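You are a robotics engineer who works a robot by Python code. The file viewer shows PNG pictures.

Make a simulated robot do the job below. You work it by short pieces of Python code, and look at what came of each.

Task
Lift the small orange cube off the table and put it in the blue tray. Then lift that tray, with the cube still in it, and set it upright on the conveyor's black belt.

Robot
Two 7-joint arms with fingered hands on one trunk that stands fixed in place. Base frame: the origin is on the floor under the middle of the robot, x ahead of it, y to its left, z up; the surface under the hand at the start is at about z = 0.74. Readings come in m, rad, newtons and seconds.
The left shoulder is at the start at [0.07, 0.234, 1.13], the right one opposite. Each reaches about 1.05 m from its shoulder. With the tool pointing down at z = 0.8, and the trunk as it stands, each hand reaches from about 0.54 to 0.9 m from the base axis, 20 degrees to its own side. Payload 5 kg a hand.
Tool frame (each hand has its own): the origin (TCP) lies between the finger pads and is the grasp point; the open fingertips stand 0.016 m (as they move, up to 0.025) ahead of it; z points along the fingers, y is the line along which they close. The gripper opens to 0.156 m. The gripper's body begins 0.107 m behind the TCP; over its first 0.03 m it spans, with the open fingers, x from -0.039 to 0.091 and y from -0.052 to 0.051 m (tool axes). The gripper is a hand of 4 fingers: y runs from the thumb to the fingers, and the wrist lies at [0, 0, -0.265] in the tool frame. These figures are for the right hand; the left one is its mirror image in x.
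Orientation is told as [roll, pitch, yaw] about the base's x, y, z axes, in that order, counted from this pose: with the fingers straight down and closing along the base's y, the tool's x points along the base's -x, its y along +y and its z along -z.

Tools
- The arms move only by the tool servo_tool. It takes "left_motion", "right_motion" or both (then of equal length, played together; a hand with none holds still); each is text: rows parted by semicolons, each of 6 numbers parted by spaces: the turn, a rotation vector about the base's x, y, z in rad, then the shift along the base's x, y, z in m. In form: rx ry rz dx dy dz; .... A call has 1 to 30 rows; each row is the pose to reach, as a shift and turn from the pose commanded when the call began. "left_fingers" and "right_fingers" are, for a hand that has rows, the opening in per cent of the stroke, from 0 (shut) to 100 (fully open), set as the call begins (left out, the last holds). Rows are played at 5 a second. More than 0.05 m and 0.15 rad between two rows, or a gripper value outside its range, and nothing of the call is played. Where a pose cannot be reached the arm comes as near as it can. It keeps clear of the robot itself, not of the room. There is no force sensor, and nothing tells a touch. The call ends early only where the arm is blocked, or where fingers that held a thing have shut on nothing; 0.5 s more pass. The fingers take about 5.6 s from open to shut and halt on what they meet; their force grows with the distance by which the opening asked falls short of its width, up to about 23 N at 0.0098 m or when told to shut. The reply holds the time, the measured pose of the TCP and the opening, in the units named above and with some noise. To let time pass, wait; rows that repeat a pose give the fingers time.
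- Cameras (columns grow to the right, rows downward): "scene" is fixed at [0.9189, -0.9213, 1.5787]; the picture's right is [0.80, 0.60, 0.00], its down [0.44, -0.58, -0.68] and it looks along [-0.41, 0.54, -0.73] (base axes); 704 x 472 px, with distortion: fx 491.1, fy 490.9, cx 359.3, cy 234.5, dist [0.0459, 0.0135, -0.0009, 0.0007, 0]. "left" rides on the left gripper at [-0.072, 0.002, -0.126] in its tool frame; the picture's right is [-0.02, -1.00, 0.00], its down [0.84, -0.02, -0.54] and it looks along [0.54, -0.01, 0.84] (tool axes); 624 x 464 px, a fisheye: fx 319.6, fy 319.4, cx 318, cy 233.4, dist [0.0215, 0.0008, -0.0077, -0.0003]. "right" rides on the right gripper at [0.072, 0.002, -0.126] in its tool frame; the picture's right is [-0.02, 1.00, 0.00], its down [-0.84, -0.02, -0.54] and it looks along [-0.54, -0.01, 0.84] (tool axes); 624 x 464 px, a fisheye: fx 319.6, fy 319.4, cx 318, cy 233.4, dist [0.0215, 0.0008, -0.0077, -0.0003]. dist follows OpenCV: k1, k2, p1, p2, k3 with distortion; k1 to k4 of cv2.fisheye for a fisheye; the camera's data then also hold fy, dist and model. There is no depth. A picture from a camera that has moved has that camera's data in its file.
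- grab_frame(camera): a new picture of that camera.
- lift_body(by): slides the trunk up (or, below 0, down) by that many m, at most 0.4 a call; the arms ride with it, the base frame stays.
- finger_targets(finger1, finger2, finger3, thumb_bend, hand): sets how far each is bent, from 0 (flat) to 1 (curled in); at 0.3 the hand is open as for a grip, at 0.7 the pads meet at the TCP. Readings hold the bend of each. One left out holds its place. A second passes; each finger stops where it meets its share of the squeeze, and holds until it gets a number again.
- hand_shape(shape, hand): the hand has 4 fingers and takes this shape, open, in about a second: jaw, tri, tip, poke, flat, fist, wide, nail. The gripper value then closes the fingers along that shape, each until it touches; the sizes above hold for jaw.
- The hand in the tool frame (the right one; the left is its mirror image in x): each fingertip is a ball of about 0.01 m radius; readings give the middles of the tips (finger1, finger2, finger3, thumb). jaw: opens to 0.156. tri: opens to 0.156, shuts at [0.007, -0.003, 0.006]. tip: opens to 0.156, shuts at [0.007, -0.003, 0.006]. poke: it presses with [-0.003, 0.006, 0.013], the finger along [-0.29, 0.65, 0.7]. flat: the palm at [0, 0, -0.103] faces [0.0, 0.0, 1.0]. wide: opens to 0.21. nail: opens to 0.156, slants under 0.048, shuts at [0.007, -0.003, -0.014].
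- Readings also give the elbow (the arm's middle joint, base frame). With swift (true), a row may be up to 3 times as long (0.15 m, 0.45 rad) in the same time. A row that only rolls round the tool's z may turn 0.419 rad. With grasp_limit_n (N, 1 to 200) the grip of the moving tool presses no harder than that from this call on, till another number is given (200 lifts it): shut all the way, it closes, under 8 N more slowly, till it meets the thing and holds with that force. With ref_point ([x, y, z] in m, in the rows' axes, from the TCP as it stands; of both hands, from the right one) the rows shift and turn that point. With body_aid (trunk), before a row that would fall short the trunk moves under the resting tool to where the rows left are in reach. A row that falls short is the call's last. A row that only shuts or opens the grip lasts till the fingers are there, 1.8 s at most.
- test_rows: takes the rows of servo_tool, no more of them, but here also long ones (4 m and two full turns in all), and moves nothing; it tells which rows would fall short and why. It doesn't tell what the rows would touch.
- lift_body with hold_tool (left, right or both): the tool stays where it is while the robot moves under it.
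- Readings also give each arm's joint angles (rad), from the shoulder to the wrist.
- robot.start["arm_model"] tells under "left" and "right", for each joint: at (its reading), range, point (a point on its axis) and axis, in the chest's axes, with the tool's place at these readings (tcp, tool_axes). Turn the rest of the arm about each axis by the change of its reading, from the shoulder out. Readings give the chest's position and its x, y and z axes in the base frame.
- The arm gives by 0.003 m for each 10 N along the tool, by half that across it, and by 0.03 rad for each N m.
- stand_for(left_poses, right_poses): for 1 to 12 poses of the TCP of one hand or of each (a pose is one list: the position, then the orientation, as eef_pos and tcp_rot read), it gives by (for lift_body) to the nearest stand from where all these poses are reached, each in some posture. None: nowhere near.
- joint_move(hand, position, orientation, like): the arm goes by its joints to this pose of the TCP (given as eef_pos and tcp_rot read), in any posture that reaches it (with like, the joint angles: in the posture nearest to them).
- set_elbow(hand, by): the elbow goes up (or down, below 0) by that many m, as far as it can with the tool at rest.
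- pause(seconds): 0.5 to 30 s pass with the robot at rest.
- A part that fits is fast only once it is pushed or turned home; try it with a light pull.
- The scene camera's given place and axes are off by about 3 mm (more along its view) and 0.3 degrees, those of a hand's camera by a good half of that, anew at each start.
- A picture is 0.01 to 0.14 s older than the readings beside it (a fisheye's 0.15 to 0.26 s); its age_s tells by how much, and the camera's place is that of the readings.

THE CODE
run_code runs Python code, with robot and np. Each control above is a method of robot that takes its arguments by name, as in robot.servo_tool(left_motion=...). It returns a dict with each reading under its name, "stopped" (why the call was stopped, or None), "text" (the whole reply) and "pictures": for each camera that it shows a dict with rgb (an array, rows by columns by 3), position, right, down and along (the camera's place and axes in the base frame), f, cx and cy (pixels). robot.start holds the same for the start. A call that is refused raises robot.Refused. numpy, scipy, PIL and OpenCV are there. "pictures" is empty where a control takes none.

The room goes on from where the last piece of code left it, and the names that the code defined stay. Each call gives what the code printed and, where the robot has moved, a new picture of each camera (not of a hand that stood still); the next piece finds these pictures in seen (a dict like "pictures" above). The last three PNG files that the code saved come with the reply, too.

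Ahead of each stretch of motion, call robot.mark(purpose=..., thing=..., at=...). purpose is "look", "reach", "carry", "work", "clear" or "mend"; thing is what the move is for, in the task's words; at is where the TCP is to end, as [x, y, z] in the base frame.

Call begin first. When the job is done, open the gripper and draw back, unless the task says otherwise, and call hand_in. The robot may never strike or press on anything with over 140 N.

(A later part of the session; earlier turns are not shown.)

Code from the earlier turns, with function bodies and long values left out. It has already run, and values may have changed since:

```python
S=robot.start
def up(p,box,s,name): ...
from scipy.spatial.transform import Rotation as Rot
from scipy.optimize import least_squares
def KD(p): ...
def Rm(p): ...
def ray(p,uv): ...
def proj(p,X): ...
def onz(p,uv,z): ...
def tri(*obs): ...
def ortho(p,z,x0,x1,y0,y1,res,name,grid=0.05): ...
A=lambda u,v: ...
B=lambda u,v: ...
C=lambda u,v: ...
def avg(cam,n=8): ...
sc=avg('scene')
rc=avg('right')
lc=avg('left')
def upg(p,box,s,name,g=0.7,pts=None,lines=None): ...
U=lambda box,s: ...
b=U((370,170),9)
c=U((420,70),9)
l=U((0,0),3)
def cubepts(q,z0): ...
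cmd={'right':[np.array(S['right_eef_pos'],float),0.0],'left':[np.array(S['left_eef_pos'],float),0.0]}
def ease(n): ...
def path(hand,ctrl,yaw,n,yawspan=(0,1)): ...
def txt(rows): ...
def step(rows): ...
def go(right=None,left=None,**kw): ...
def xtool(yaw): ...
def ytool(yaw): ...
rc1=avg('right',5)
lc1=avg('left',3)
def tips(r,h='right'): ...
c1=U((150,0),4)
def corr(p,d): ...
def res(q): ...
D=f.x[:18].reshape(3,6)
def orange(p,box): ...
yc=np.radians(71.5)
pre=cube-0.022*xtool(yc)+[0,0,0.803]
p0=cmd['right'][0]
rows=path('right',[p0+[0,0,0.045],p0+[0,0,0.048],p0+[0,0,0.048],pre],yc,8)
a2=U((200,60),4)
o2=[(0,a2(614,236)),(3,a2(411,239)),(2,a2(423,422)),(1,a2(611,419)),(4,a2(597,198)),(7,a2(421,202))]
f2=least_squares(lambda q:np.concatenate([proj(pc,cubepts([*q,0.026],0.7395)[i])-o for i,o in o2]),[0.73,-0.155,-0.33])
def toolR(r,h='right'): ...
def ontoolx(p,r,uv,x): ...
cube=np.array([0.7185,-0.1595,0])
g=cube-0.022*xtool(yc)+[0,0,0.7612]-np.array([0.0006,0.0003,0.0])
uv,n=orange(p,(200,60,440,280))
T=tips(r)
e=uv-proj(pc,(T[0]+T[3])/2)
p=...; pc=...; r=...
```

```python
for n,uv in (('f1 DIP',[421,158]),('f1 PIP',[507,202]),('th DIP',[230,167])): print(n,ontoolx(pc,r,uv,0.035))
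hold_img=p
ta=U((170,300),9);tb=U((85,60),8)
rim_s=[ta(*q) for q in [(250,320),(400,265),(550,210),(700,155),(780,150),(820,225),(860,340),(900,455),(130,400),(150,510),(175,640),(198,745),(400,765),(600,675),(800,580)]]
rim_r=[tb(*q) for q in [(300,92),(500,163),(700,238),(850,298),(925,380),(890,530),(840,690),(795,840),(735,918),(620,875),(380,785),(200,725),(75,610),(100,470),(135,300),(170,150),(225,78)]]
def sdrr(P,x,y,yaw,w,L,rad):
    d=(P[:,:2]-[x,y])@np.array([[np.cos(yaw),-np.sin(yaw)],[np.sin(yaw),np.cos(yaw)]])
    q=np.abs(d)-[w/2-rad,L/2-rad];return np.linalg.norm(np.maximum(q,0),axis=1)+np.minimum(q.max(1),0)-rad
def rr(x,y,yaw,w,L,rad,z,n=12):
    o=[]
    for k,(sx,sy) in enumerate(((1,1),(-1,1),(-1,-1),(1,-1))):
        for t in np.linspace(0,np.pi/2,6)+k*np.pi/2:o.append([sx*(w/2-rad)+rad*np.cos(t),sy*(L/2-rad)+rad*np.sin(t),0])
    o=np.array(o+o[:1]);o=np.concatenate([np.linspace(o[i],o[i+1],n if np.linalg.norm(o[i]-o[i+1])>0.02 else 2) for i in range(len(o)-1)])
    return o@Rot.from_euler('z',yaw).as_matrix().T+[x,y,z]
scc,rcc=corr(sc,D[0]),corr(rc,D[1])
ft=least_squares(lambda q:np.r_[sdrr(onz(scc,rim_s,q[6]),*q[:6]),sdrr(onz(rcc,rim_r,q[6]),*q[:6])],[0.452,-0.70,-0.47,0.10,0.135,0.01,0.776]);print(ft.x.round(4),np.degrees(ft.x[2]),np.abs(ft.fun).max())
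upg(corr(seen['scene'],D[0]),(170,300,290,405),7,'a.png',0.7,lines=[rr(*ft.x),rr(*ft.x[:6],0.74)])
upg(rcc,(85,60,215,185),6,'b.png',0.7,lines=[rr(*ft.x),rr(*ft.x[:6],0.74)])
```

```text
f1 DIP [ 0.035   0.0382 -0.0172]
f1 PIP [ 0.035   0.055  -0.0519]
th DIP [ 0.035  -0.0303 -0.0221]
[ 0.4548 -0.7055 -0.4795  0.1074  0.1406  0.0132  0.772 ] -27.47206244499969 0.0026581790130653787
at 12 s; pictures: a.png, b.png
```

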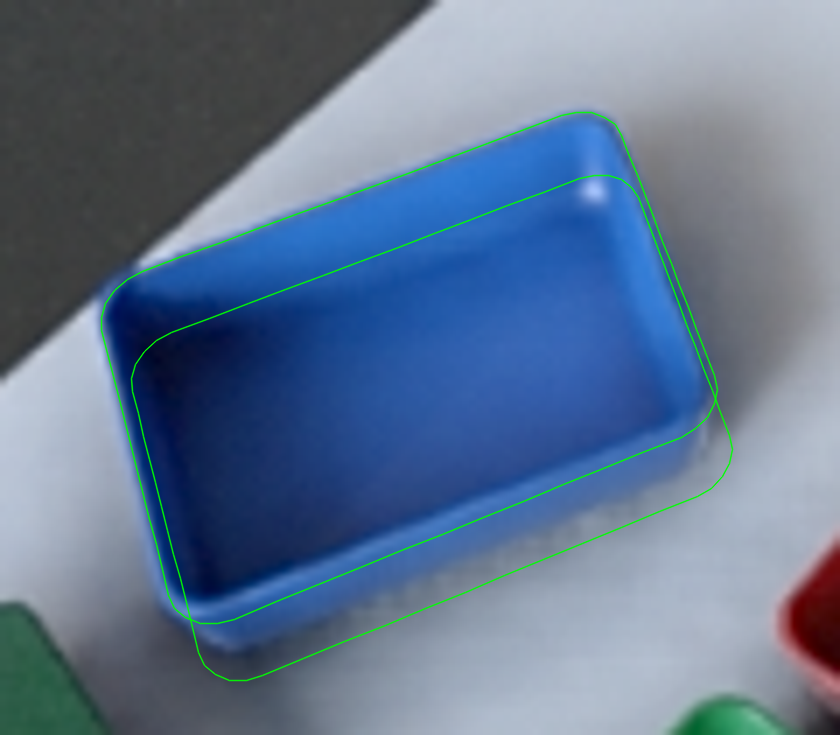

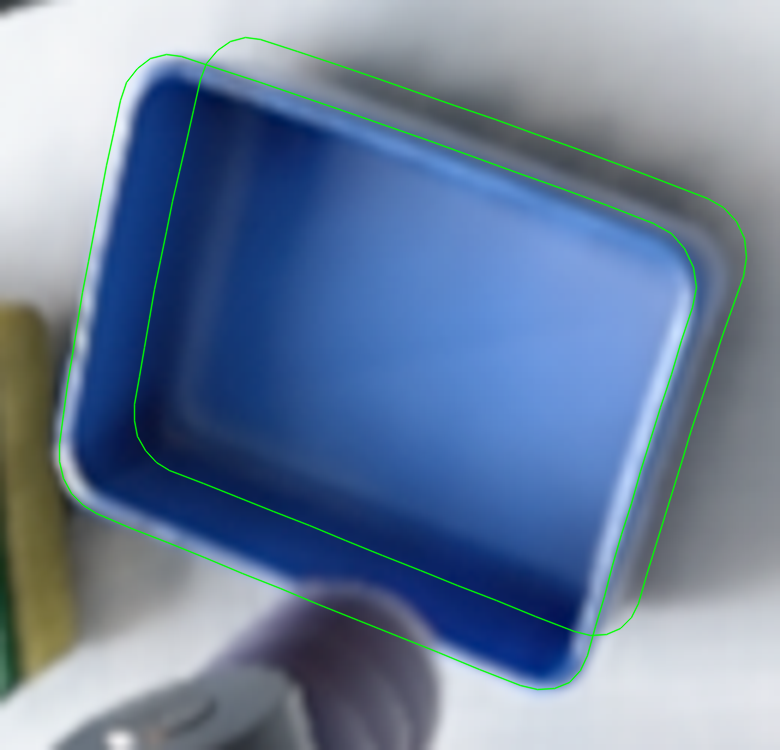

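```python
yt=np.radians(62.5); tray=np.array([0.454,-0.705,0])
pre=tray-0.012*xtool(yt)-0.002*ytool(yt)+[0,0,0.825]
p0=cmd['right'][0]
rows=path('right',[p0+[0,0,0.10],p0+[0,0,0.22],pre+[0,0,0.15],pre+[0,0,0.06],pre],yt,30,(0.12,0.9))
print(step(rows));print((rows[:,3:]+p0).round(3)[::2])
t=robot.test_rows(right_motion=txt(rows))['text'];print(t)
if t.startswith('every row'):
    robot.mark(purpose='carry',thing='small orange cube',at=[float(pre[0]),float(pre[1]),0.766])
    r=go(right=rows)
    rc2=avg('right',5);sc2=avg('scene',4)
    upg(corr(rc2,D[1]),(130,0,500,290),3,'a.png',0.8,lines=[rr(*ft.x)],pts=tips(r))
```

```text
(np.float64(0.0393), np.float64(0.011))
[[ 0.725 -0.139  0.763]
 [ 0.725 -0.139  0.78 ]
 [ 0.723 -0.143  0.811]
 [ 0.713 -0.164  0.851]
 [ 0.693 -0.206  0.885]
 [ 0.666 -0.263  0.91 ]
 [ 0.635 -0.329  0.925]
 [ 0.601 -0.4    0.933]
 [ 0.568 -0.47   0.934]
 [ 0.536 -0.537  0.928]
 [ 0.507 -0.598  0.916]
 [ 0.484 -0.648  0.898]
 [ 0.468 -0.682  0.872]
 [ 0.462 -0.694  0.843]
 [ 0.461 -0.695  0.827]]
every row is in reach
right fingertips at the last pose, as now bent (base frame): [[0.434, -0.705, 0.819], [0.465, -0.672, 0.823], [0.479, -0.679, 0.823], [0.47, -0.724, 0.819]]
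stopped: None
clock: 18.2
left_eef_pos: [0.4468, 0.1994, 1.0621]
left_tcp_rot: [0.0, -0.002, 0.0]
left_finger_gap: 0.1561
left_shape: jaw
left_bend: [0.3, 0.3, 0.3, 0.3]
left_fingertips: [[-0.0224, 0.0877, 0.006], [0.0222, 0.0882, 0.0059], [0.022, -0.088, 0.0061], [-0.0224, -0.0879, 0.0053]]
left_joint angles: [1.78, 1.134, -1.333, 2.009, -1.295, 1.915, -0.637]
left_elbow: [0.2417, 0.5391, 1.1738]
right_eef_pos: [0.4618, -0.6966, 0.8237]
right_tcp_rot: [-0.002, 0.002, 1.093]
right_finger_gap: 0.0184
right_shape: jaw
right_bend: [0.65, 0.71, 0.71, 0.64]
right_fingertips: [[0.0223, 0.0198, 0.0058], [-0.022, 0.0082, 0.0018], [-0.0218, -0.0084, 0.0012], [0.022, -0.0196, 0.0061]]
right_joint angles: [1.173, 1.716, -1.328, 1.37, -1.485, 1.431, 0.133]
right_elbow: [0.0563, -0.5855, 1.1468]
right joints allow a turn about the tool's z of: [2.793, -3.142]
trunk travel left (down, up): [-0.515, 0.425]
chest position: [-0.0001, 0.0007, 1.1295]
chest axes: [[1.0, 0.0, 0.0], [0.0, 1.0, 0.0002], [0.0, -0.0002, 1.0]]
cmd {'right': [array([ 0.46131501, -0.69527937,  0.825     ]), np.float64(1.090830782496456)], 'left': [array([0.4486, 0.2   , 1.06  ]), np.float64(0.0)]}
at 18 s; pictures: scene, right, a.png
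```

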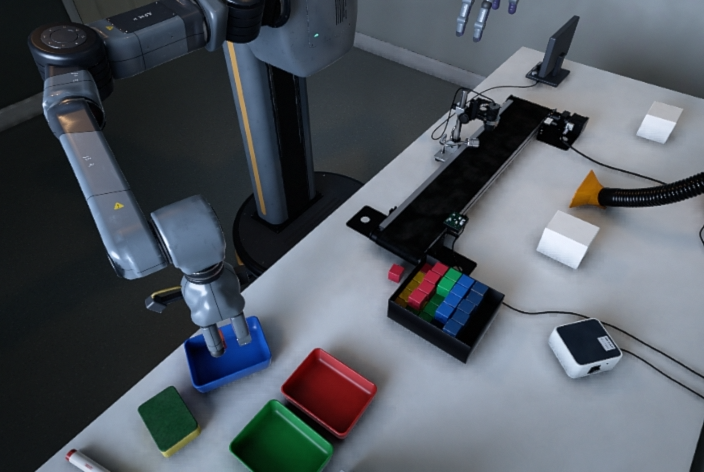

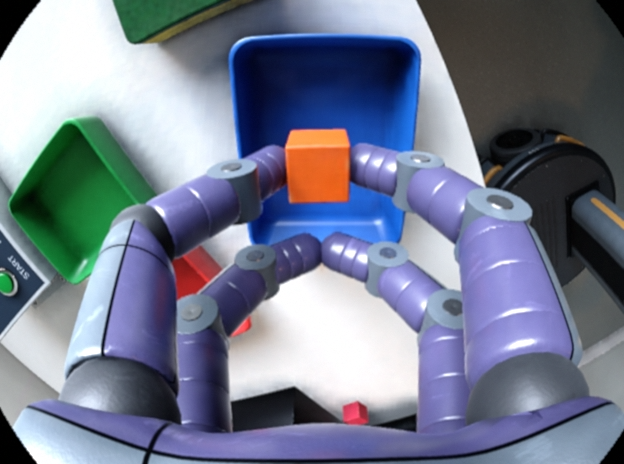

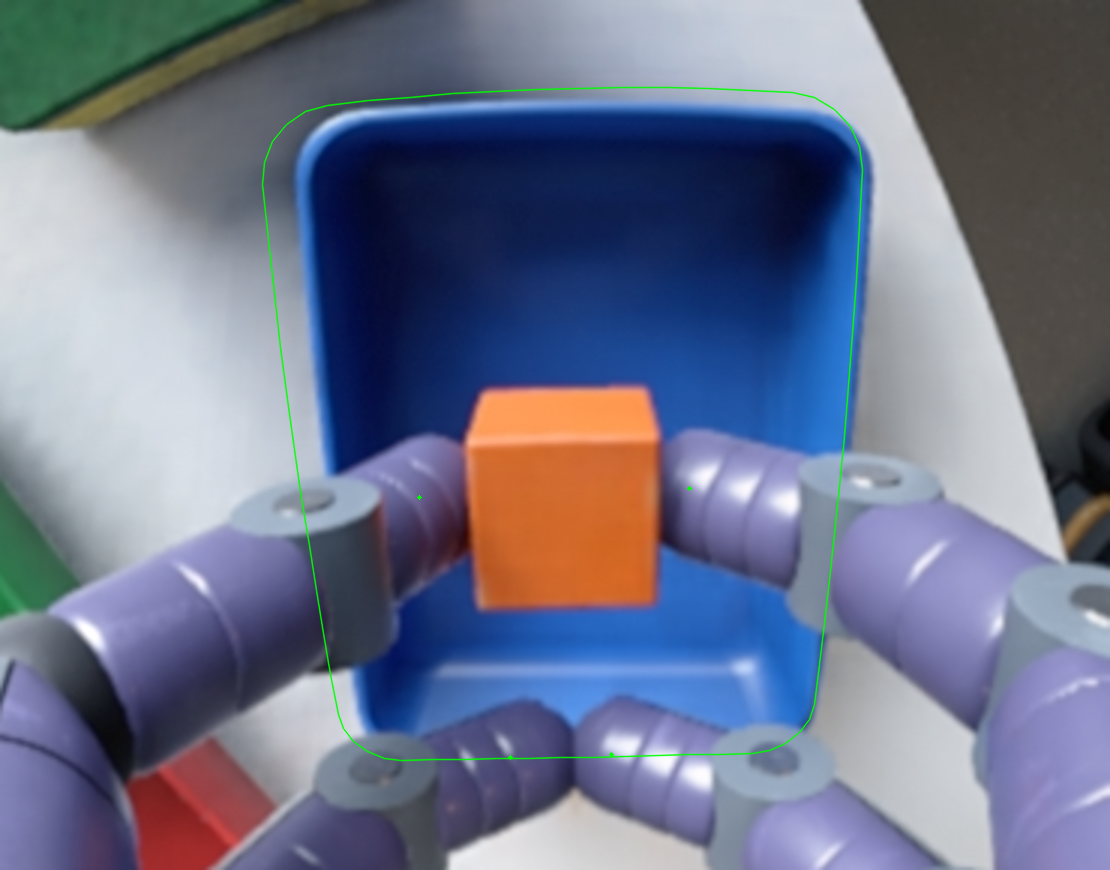

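```python
tc=U((130,0),3)
rim_2=[tc(*q) for q in [(400,107),(550,101),(700,102),(800,108),(855,132),(872,185),(866,300),(853,440),(826,660),(811,718),(362,722),(351,675),(325,460),(308,320),(297,190),(315,132)]]
rc2c=corr(rc2,D[1])
rim_s2=rim_s[:8]+[ta(*q) for q in [(128,400),(146,510),(172,640),(196,745),(400,755),(600,667),(800,572)]]
ft=least_squares(lambda q:np.r_[sdrr(onz(scc,rim_s2,q[6]),*q[:6])/2,sdrr(onz(rcc,rim_r,q[6]),*q[:6])/1.5,sdrr(onz(rc2c,rim_2,q[6]),*q[:6])/0.7],[0.452,-0.70,-0.47,0.10,0.135,0.01,0.776]);print(ft.x.round(4),np.degrees(ft.x[2]),np.abs(ft.fun).max())
for z in (0.77,0.775,0.78):
    f3=least_squares(lambda q:sdrr(onz(rc2c,rim_2,z),*q),ft.x[:6]);print(z,f3.x.round(4),np.degrees(f3.x[2]),np.abs(f3.fun).max())
upg(rc2c,(130,0,500,290),3,'a.png',0.6,lines=[rr(*ft.x)],pts=tips(r))
upg(corr(sc2,D[0]),(170,300,290,405),7,'b.png',0.7,lines=[rr(*ft.x)],pts=tips(r))
```

```text
[ 0.4527 -0.7031 -0.4924  0.1031  0.139   0.0131  0.7735] -28.21286899420785 0.004484256600175938
0.77 [ 0.452  -0.7031 -0.493   0.1048  0.1379  0.0129] -28.248827663011657 0.0004082036854743225
0.775 [ 0.4512 -0.7046 -0.493   0.1018  0.1341  0.0125] -28.248827685897904 0.00039680092289174837
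0.78 [ 0.4505 -0.7062 -0.493   0.0989  0.1302  0.0121] -28.248827640735808 0.0003853980262565528
at 18 s; pictures: a.png, b.png
```

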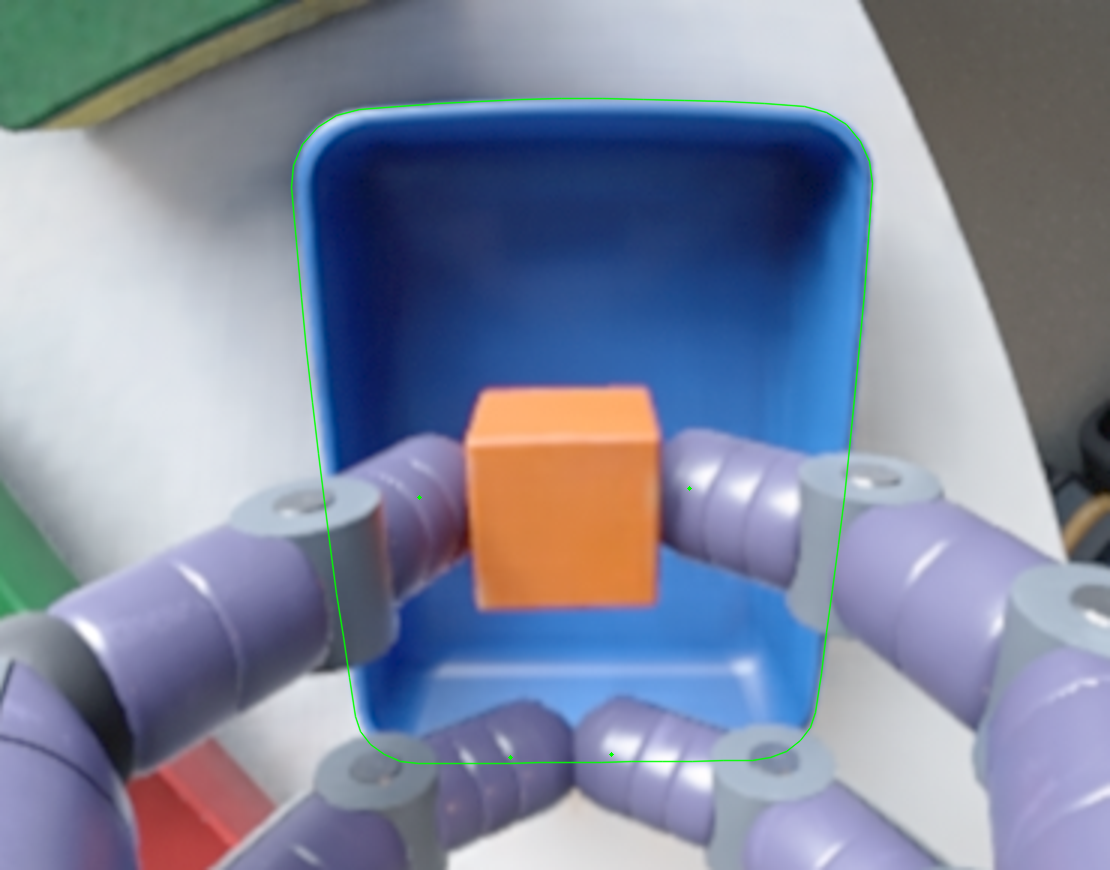

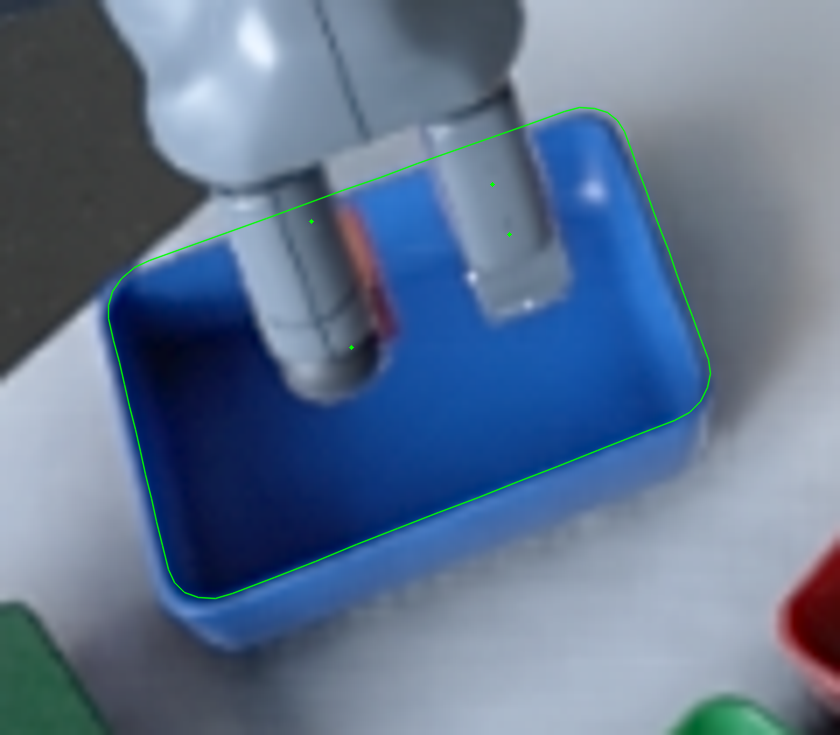

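```python
yt=np.radians(61.8); tray=np.array([0.452,-0.7035,0]); TR=[0.452,-0.7035,np.radians(-28.2),0.104,0.137,0.013,0.772]
g=tray-0.014*xtool(yt)-0.003*ytool(yt)+[0,0,0.7655]-np.array([0.0004,-0.0008,0])
robot.mark(purpose='carry',thing='small orange cube',at=[float(v) for v in g])
r=go(right=path('right',[g+[0,0,0.035],g],yt,8))
p=robot.grab_frame(camera='right')['pictures']['right'];pc=corr(p,D[1])
upg(pc,(100,0,530,330),3,'a.png',0.6,lines=[rr(*TR)],pts=tips(r))
```

```text
stopped: None
clock: 20.1
left_eef_pos: [0.447, 0.1994, 1.0621]
left_tcp_rot: [0.0, -0.002, 0.0]
left_finger_gap: 0.1561
left_shape: jaw
left_bend: [0.3, 0.3, 0.3, 0.3]
left_fingertips: [[-0.0224, 0.0877, 0.006], [0.0222, 0.0882, 0.0059], [0.022, -0.088, 0.0061], [-0.0224, -0.0879, 0.0053]]
left_joint angles: [1.78, 1.134, -1.333, 2.009, -1.295, 1.915, -0.637]
left_elbow: [0.2417, 0.5391, 1.1738]
right_eef_pos: [0.461, -0.692, 0.7655]
right_tcp_rot: [0.0, 0.001, 1.077]
right_finger_gap: 0.0185
right_shape: jaw
right_bend: [0.65, 0.71, 0.71, 0.64]
right_fingertips: [[0.0223, 0.0198, 0.0058], [-0.022, 0.0082, 0.0018], [-0.0218, -0.0084, 0.0012], [0.022, -0.0196, 0.0061]]
right_joint angles: [1.103, 1.684, -1.391, 1.351, -1.456, 1.306, 0.15]
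right_elbow: [0.0652, -0.5837, 1.1378]
right joints allow a turn about the tool's z of: [2.793, -3.142]
trunk travel left (down, up): [-0.515, 0.425]
chest position: [0.0001, 0.0007, 1.1295]
chest axes: [[1.0, 0.0, -0.0002], [0.0, 1.0, 0.0002], [0.0002, -0.0002, 1.0]]
cmd {'right': [array([ 0.46085962, -0.6917794 ,  0.7655    ]), np.float64(1.0786134777324956)], 'left': [array([0.4486, 0.2   , 1.06  ]), np.float64(0.0)]}
at 20 s; pictures: scene, right, a.png
```

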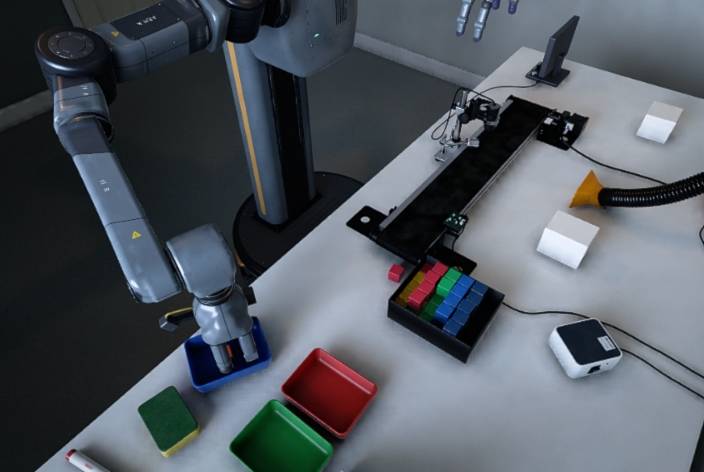

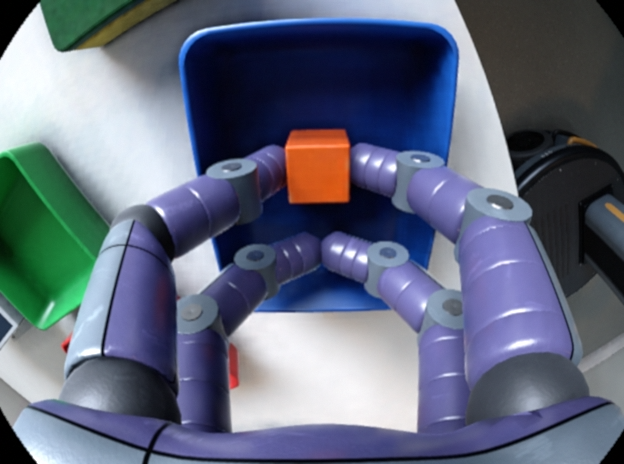

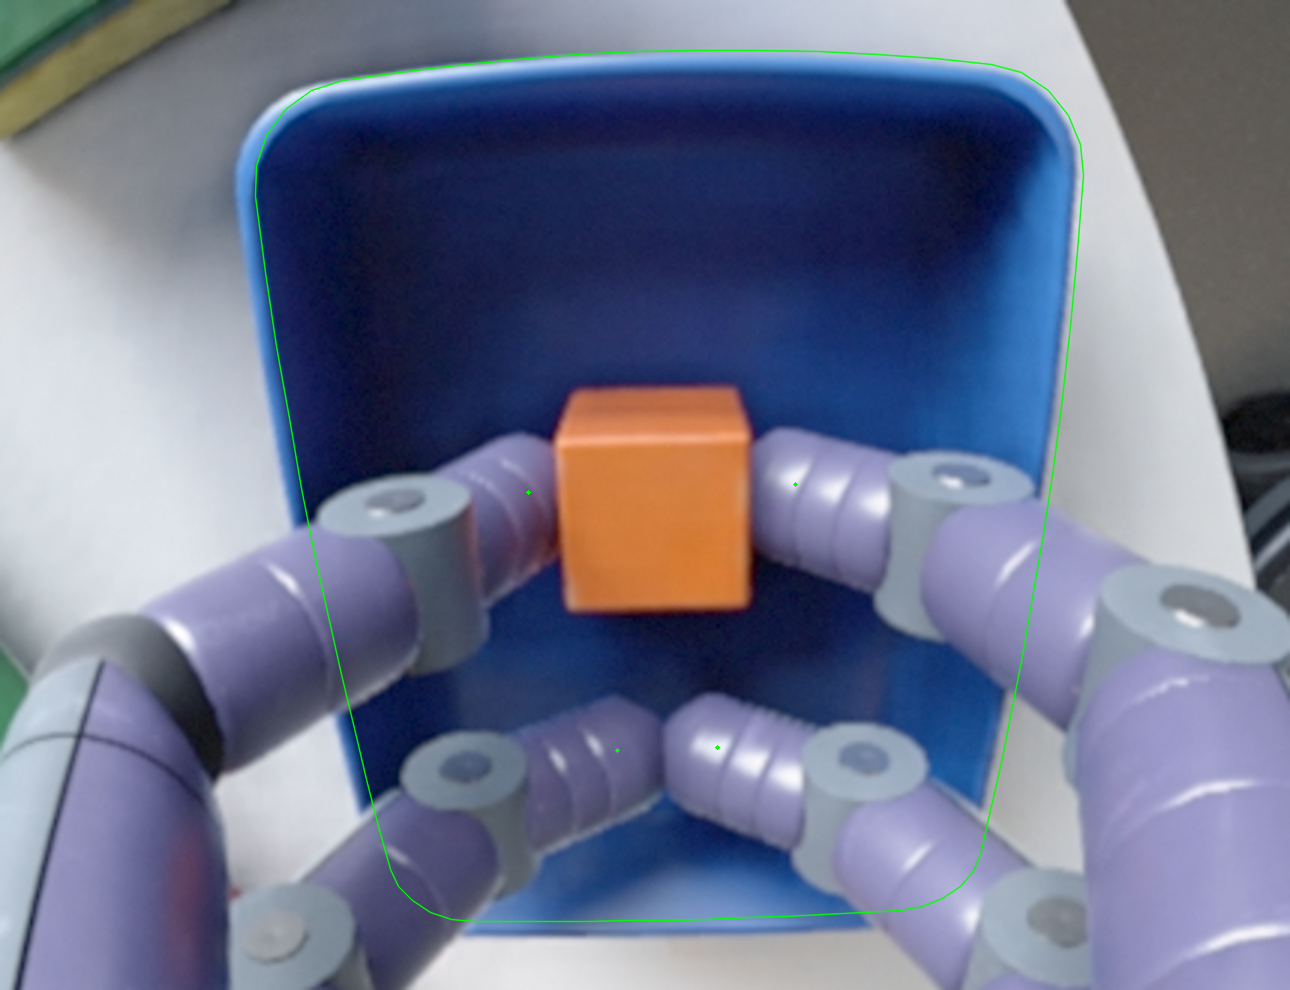

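```python
pre=tray+[0,0,0.805]
robot.mark(purpose='clear',thing='small orange cube',at=[float(v) for v in pre])
r=go(right=np.zeros((1,6)),right_fingers=20)
p0=cmd['right'][0];d=pre-p0;n=17
k=np.arange(1,n+1)/n
rows=np.zeros((n,6));rows[:,5]=d[2]*(1-(1-k)**4);w=np.clip((k-0.25)/0.75,0,1);w=0.5-0.5*np.cos(np.pi*w);rows[:,3:5]=w[:,None]*d[:2]
if r['right_finger_gap']>0.028:
    r=go(right=rows,right_fingers=88)
p=avg('right',4);pc=corr(p,D[1])
upg(pc,(100,0,530,330),3,'a.png',0.6,lines=[rr(*TR)],pts=tips(r))
```

```text
stopped: None
clock: 21.6
left_eef_pos: [0.4466, 0.1998, 1.0621]
left_tcp_rot: [0.0, -0.002, 0.0]
left_finger_gap: 0.1561
left_shape: jaw
left_bend: [0.3, 0.3, 0.3, 0.3]
left_fingertips: [[-0.0224, 0.0877, 0.006], [0.0222, 0.0882, 0.0059], [0.022, -0.088, 0.0061], [-0.0224, -0.0879, 0.0053]]
left_joint angles: [1.78, 1.134, -1.333, 2.009, -1.295, 1.915, -0.637]
left_elbow: [0.2417, 0.5391, 1.1738]
right_eef_pos: [0.4617, -0.6922, 0.7684]
right_tcp_rot: [-0.002, 0.001, 1.079]
right_finger_gap: 0.0299
right_shape: jaw
right_bend: [0.63, 0.64, 0.64, 0.62]
right_fingertips: [[0.0212, 0.0244, 0.0064], [-0.0217, 0.022, 0.0067], [-0.0216, -0.0215, 0.0063], [0.0217, -0.025, 0.0063]]
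right_joint angles: [1.105, 1.686, -1.389, 1.353, -1.456, 1.306, 0.148]
right_elbow: [0.0626, -0.5865, 1.139]
right joints allow a turn about the tool's z of: [2.793, -3.142]
trunk travel left (down, up): [-0.515, 0.425]
chest position: [-0.0003, 0.0012, 1.1296]
chest axes: [[1.0, 0.0, 0.0002], [0.0, 1.0, -0.0003], [-0.0002, 0.0003, 1.0]]
cmd {'right': [array([ 0.46085962, -0.6917794 ,  0.7655    ]), np.float64(1.0786134777324956)], 'left': [array([0.4486, 0.2   , 1.06  ]), np.float64(0.0)]}
stopped: None
clock: 25.4
left_eef_pos: [0.4468, 0.1995, 1.0622]
left_tcp_rot: [0.0, -0.002, 0.0]
left_finger_gap: 0.1561
left_shape: jaw
left_bend: [0.3, 0.3, 0.3, 0.3]
left_fingertips: [[-0.0224, 0.0877, 0.006], [0.0222, 0.0882, 0.0059], [0.022, -0.088, 0.0061], [-0.0224, -0.0879, 0.0053]]
left_joint angles: [1.78, 1.134, -1.332, 2.009, -1.295, 1.915, -0.637]
left_elbow: [0.2417, 0.5391, 1.1738]
right_eef_pos: [0.4536, -0.7022, 0.8043]
right_tcp_rot: [0.0, 0.003, 1.077]
right_finger_gap: 0.138
right_shape: jaw
right_bend: [0.35, 0.35, 0.35, 0.34]
right_fingertips: [[0.0223, 0.0793, 0.0063], [-0.0217, 0.0788, 0.0059], [-0.0219, -0.0787, 0.0068], [0.0219, -0.0777, 0.006]]
right_joint angles: [1.117, 1.728, -1.335, 1.36, -1.459, 1.377, 0.126]
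right_elbow: [0.0504, -0.585, 1.1473]
right joints allow a turn about the tool's z of: [2.793, -2.967]
trunk travel left (down, up): [-0.515, 0.425]
chest position: [-0.0001, 0.0008, 1.1295]
chest axes: [[1.0, 0.0, 0.0], [0.0, 1.0, 0.0001], [0.0, -0.0001, 1.0]]
cmd {'right': [array([ 0.452 , -0.7035,  0.805 ]), np.float64(1.0786134777324956)], 'left': [array([0.4486, 0.2   , 1.06  ]), np.float64(0.0)]}
at 25 s; pictures: scene, right, a.png
```

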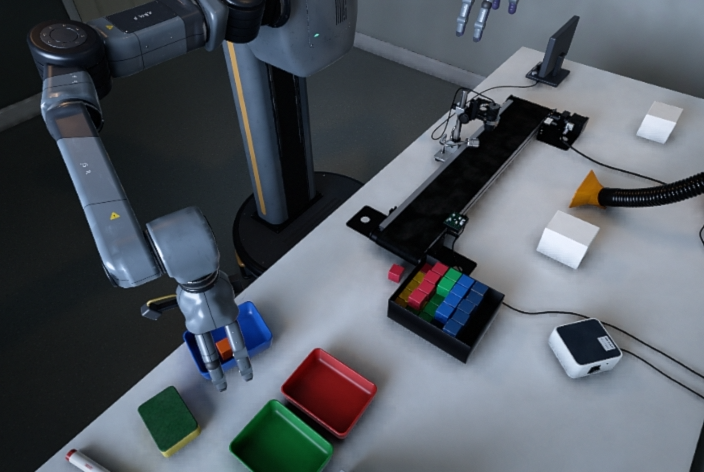

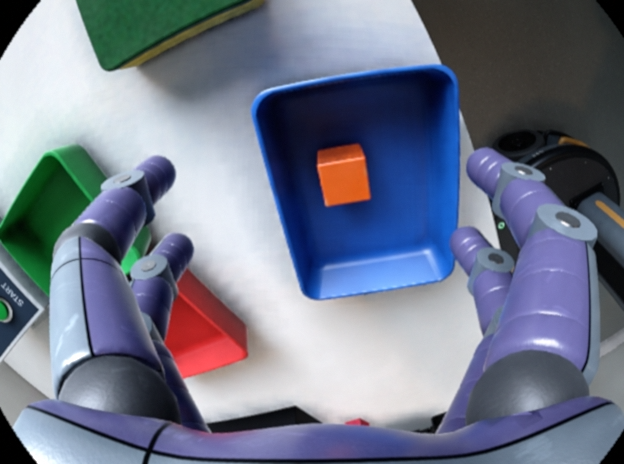

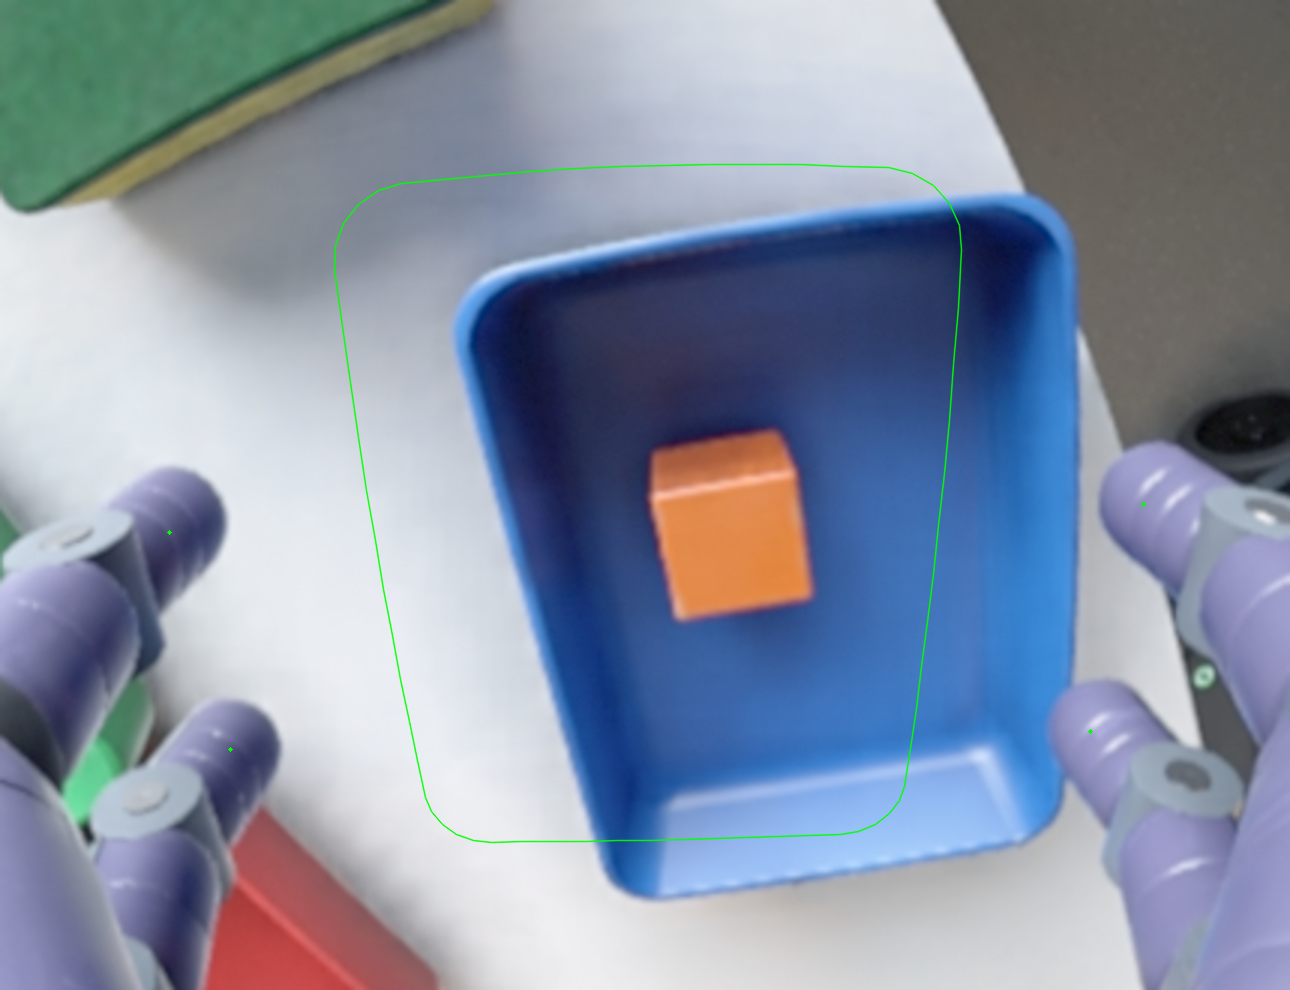

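```python
td=U((100,0),3)
rim_3=[td(*q) for q in [(560,253),(700,226),(850,205),(990,193),(1058,213),(1077,290),(1080,420),(1077,600),(1062,800),(1020,847),(880,870),(700,897),(620,887),(590,815),(545,660),(500,510),(460,365),(468,288)]]
for z in (0.770,0.773,0.776):
    f3=least_squares(lambda q:sdrr(onz(pc,rim_3,z),*q),TR[:6]);print(z,f3.x.round(4),np.degrees(f3.x[2]),np.abs(f3.fun).max())
f3=least_squares(lambda q:sdrr(onz(pc,rim_3,0.773),*q),TR[:6]);TR=[*f3.x,0.773]
s3=corr(avg('scene',3),D[0])
upg(s3,(165,285,295,405),7,'b.png',0.7,lines=[rr(*TR)],pts=tips(r))
rc3c=pc
upg(pc,(100,0,530,330),3,'a.png',0.6,lines=[rr(*TR),rr(TR[0],TR[1],TR[2],0.085,0.118,0.008,0.743)],pts=tips(r))
```

```text
0.77 [ 0.4315 -0.6788 -0.3367  0.1072  0.145   0.0121] -19.291573513537795 0.0007287329001634084
0.773 [ 0.4312 -0.6805 -0.3367  0.1052  0.1423  0.0119] -19.29157472729042 0.0007152109468146865
0.776 [ 0.4309 -0.6821 -0.3367  0.1032  0.1396  0.0117] -19.29157629148322 0.0007016887675180619
at 25 s; pictures: b.png, a.png
```

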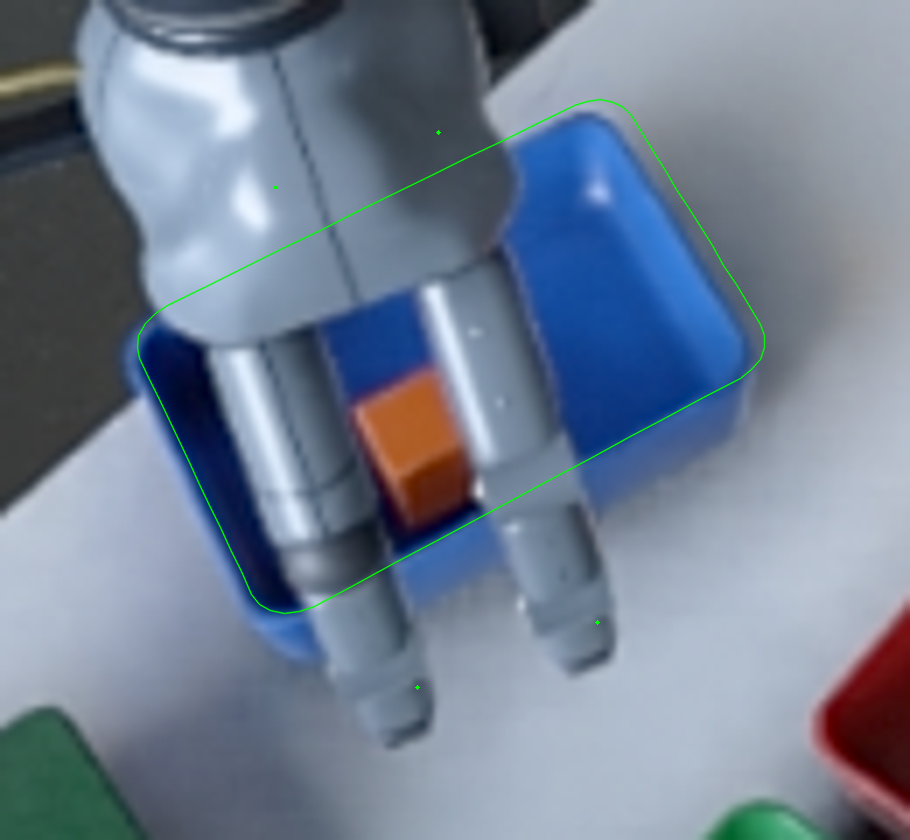

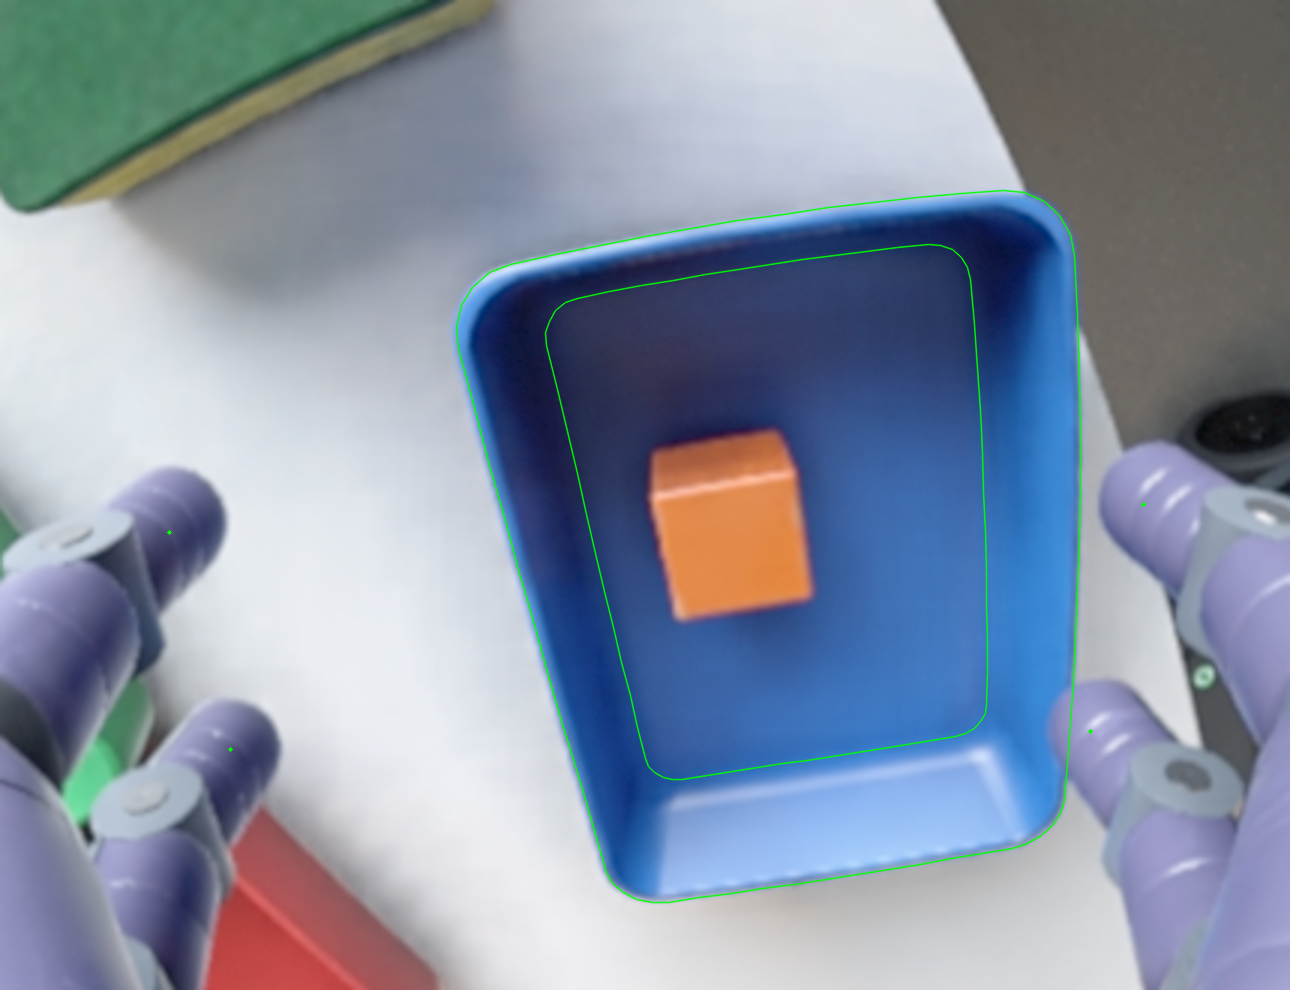

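```python
TR=[0.431,-0.6825,np.radians(-19.3),0.103,0.139,0.012,0.776]
yt=np.radians(70.7);tray=np.array([0.431,-0.6825,0])
g=tray+0.002*xtool(yt)+[0,0,0.7645]-np.array([0.001,0.0,0])
p0=cmd['right'][0]
rows=path('right',[g+[0,0,0.042],g+[0,0,0.042],g+[0,0,0.042],g],yt,10,(0,0.5));print((rows[:,3:]+p0-g).round(4))
robot.mark(purpose='reach',thing='blue tray',at=[float(v) for v in g])
r=go(right=rows)
p=avg('right',3);pc=corr(p,D[1])
upg(pc,(100,0,530,350),3,'a.png',0.6,lines=[rr(*TR)],pts=tips(r))
```

```text
[[ 0.0214 -0.018   0.0406]
 [ 0.0177 -0.0149  0.0408]
 [ 0.012  -0.0101  0.0412]
 [ 0.0047 -0.004   0.0412]
 [ 0.0003 -0.0003  0.034 ]
 [ 0.     -0.      0.0235]
 [ 0.     -0.      0.014 ]
 [ 0.     -0.      0.0065]
 [ 0.     -0.      0.0017]
 [ 0.      0.      0.    ]]
stopped: None
clock: 27.9
left_eef_pos: [0.447, 0.1994, 1.0621]
left_tcp_rot: [0.0, -0.002, 0.0]
left_finger_gap: 0.1561
left_shape: jaw
left_bend: [0.3, 0.3, 0.3, 0.3]
left_fingertips: [[-0.0224, 0.0877, 0.006], [0.0222, 0.0882, 0.0059], [0.022, -0.088, 0.0061], [-0.0224, -0.0879, 0.0053]]
left_joint angles: [1.78, 1.134, -1.332, 2.009, -1.295, 1.915, -0.637]
left_elbow: [0.2417, 0.5391, 1.1738]
right_eef_pos: [0.4304, -0.6839, 0.7649]
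right_tcp_rot: [0.006, 0.0, 1.23]
right_finger_gap: 0.138
right_shape: jaw
right_bend: [0.35, 0.35, 0.35, 0.34]
right_fingertips: [[0.0223, 0.0793, 0.0063], [-0.0217, 0.0788, 0.0059], [-0.0219, -0.0787, 0.0068], [0.0219, -0.0777, 0.006]]
right_joint angles: [1.066, 1.775, -1.4, 1.452, -1.429, 1.267, 0.002]
right_elbow: [0.0367, -0.5852, 1.1536]
right joints allow a turn about the tool's z of: [2.967, -2.967]
trunk travel left (down, up): [-0.515, 0.425]
chest position: [0.0001, 0.0007, 1.1295]
chest axes: [[1.0, 0.0, -0.0002], [0.0, 1.0, 0.0002], [0.0002, -0.0002, 1.0]]
cmd {'right': [array([ 0.42933897, -0.6843876 ,  0.7645    ]), np.float64(1.233947781159991)], 'left': [array([0.4486, 0.2   , 1.06  ]), np.float64(0.0)]}
at 28 s; pictures: scene, right, a.png
```

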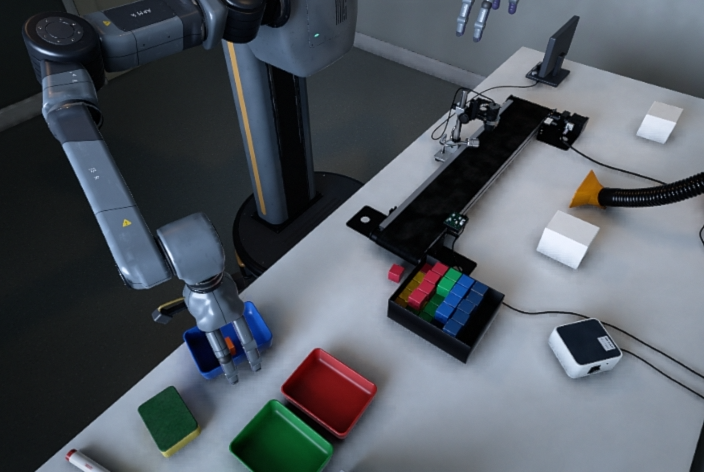

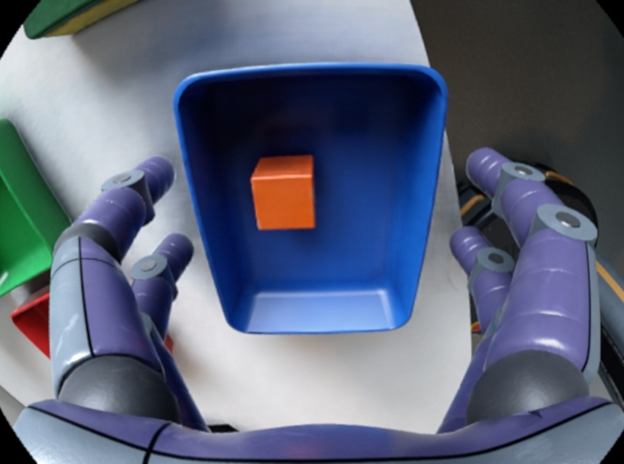

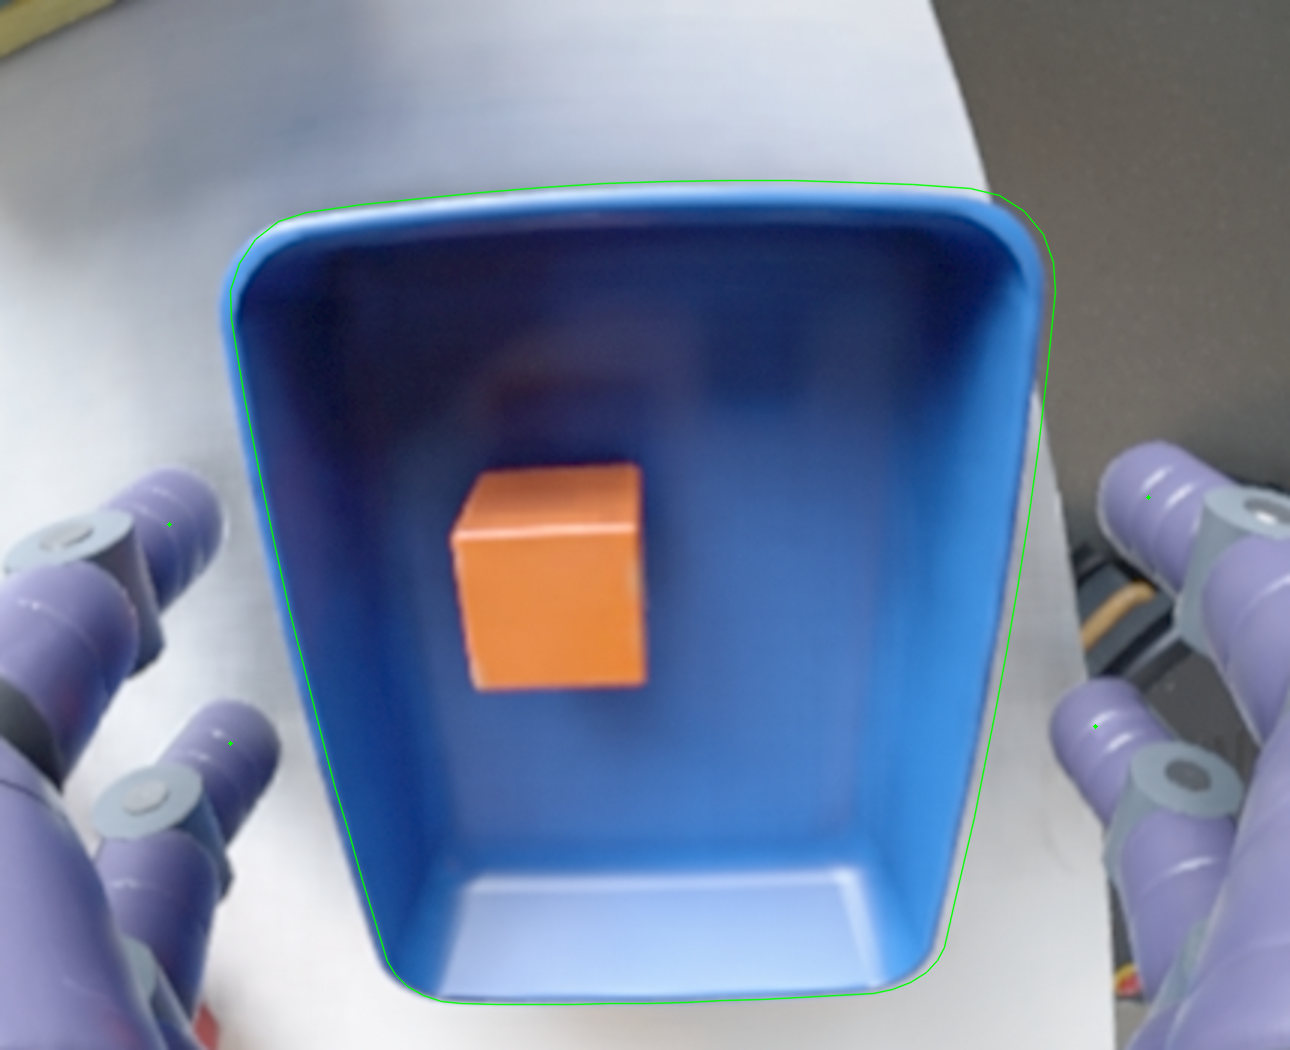

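```python
rc4c=pc
r=go(right=np.zeros((1,6)),right_fingers=55,grasp_limit_n=12)
p=avg('right',3);pc=corr(p,D[1]);rc5c=pc;r5=r
upg(pc,(100,0,530,350),3,'a.png',0.6,lines=[rr(*TR)],pts=tips(r))
lcc,lc1c,rc1c,hic=corr(lc,D[2]),corr(lc1,D[2]),corr(rc1,D[1]),corr(hold_img,D[1])
for z in (0.78,0.785,0.79,0.795,0.8):
    f=lambda p,u:onz(p,u,z)[:,0].round(4).tolist()
    print(z,'near: s',f(scc,[b(130,528),b(668,0)]),'l',f(lcc,[l(1000,163),l(1480,224)]),'r',f(rcc,[C(1120,337),C(1240,349)]),'| far: s',f(scc,[b(805,385),b(1080,78)]),'r',f(rcc,[C(1200,461)]),'r1',f(rc1c,[C(1062,170),C(1077,380)]),'h',f(hic,[[565,140],[561,210]]),'l1',f(lc1c,[c1(1500,18),c1(1690,100)]))
print('rail ends',tri((scc,c(820,268)),(lcc,l(127,283)),(lc1c,c1(188,255))),tri((scc,b(103,508)),(lcc,l(1487,240)),(lc1c,c1(1866,458)),(rcc,C(960,310))))
print('lamp',tri((scc,c(480,660)),(lcc,l(672,90)),(lc1c,c1(1315,185))),'neck',tri((lcc,l(830,215)),(lc1c,c1(1455,360))))
```

```text
stopped: None
clock: 29.6
left_eef_pos: [0.4469, 0.1994, 1.0621]
left_tcp_rot: [0.0, -0.002, 0.0]
left_finger_gap: 0.1561
left_shape: jaw
left_bend: [0.3, 0.3, 0.3, 0.3]
left_fingertips: [[-0.0224, 0.0877, 0.006], [0.0222, 0.0882, 0.0059], [0.022, -0.088, 0.0061], [-0.0224, -0.0879, 0.0053]]
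left_joint angles: [1.78, 1.134, -1.332, 2.009, -1.295, 1.915, -0.637]
left_elbow: [0.2417, 0.5391, 1.1738]
right_eef_pos: [0.4304, -0.684, 0.7645]
right_tcp_rot: [0.006, 0.0, 1.23]
right_finger_gap: 0.0961
right_shape: jaw
right_bend: [0.47, 0.46, 0.44, 0.45]
right_fingertips: [[0.0218, 0.0551, 0.006], [-0.0219, 0.0562, 0.0059], [-0.0214, -0.0598, 0.0059], [0.0225, -0.061, 0.006]]
right_joint angles: [1.066, 1.775, -1.4, 1.452, -1.429, 1.267, 0.003]
right_elbow: [0.0367, -0.5852, 1.1536]
right joints allow a turn about the tool's z of: [2.967, -2.967]
trunk travel left (down, up): [-0.515, 0.425]
chest position: [0.0001, 0.0007, 1.1295]
chest axes: [[1.0, 0.0, -0.0002], [0.0, 1.0, 0.0002], [0.0002, -0.0002, 1.0]]
cmd {'right': [array([ 0.42933897, -0.6843876 ,  0.7645    ]), np.float64(1.233947781159991)], 'left': [array([0.4486, 0.2   , 1.06  ]), np.float64(0.0)]}
0.78 near: s [0.5081, 0.5094] l [0.5141, 0.5136] r [0.5207, 0.5199] | far: s [0.6162, 0.6161] r [0.6292] r1 [0.6154, 0.6154] h [0.6128, 0.6137] l1 [0.624, 0.6217]
0.785 near: s [0.5106, 0.512] l [0.5142, 0.5137] r [0.5188, 0.5181] | far: s [0.6181, 0.618] r [0.6258] r1 [0.6187, 0.6188] h [0.6169, 0.6178] l1 [0.6227, 0.6204]
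0.79 near: s [0.5132, 0.5145] l [0.5143, 0.5138] r [0.517, 0.5162] | far: s [0.62, 0.6199] r [0.6224] r1 [0.622, 0.6221] h [0.621, 0.6218] l1 [0.6215, 0.6192]
0.795 near: s [0.5158, 0.5171] l [0.5144, 0.5139] r [0.5151, 0.5144] | far: s [0.6219, 0.6218] r [0.6191] r1 [0.6253, 0.6254] h [0.6251, 0.6259] l1 [0.6202, 0.618]
0.8 near: s [0.5184, 0.5197] l [0.5145, 0.514] r [0.5133, 0.5125] | far: s [0.6238, 0.6238] r [0.6157] r1 [0.6286, 0.6287] h [0.6292, 0.6299] l1 [0.619, 0.6167]
rail ends (array([0.5069, 0.3482, 0.7903]), [array([0.2, 0.3]), array([-0.6,  0.2]), array([0.5, 0.5])]) (array([ 0.5067, -0.2936,  0.7926]), [array([ 0.9, -0.1]), array([-0.3,  0.6]), array([-0.2,  1.2]), array([-1.4,  0.9])])
lamp (array([0.5445, 0.0283, 0.8454]), [array([-1.1, -0.4]), array([ 0.1, -1.4]), array([-0.8, -1.2])]) neck (array([ 0.4995, -0.0253,  0.8495]), [array([-0.1, -2.5]), array([-0.3,  2.2])])
at 30 s; pictures: scene, right, a.png
```

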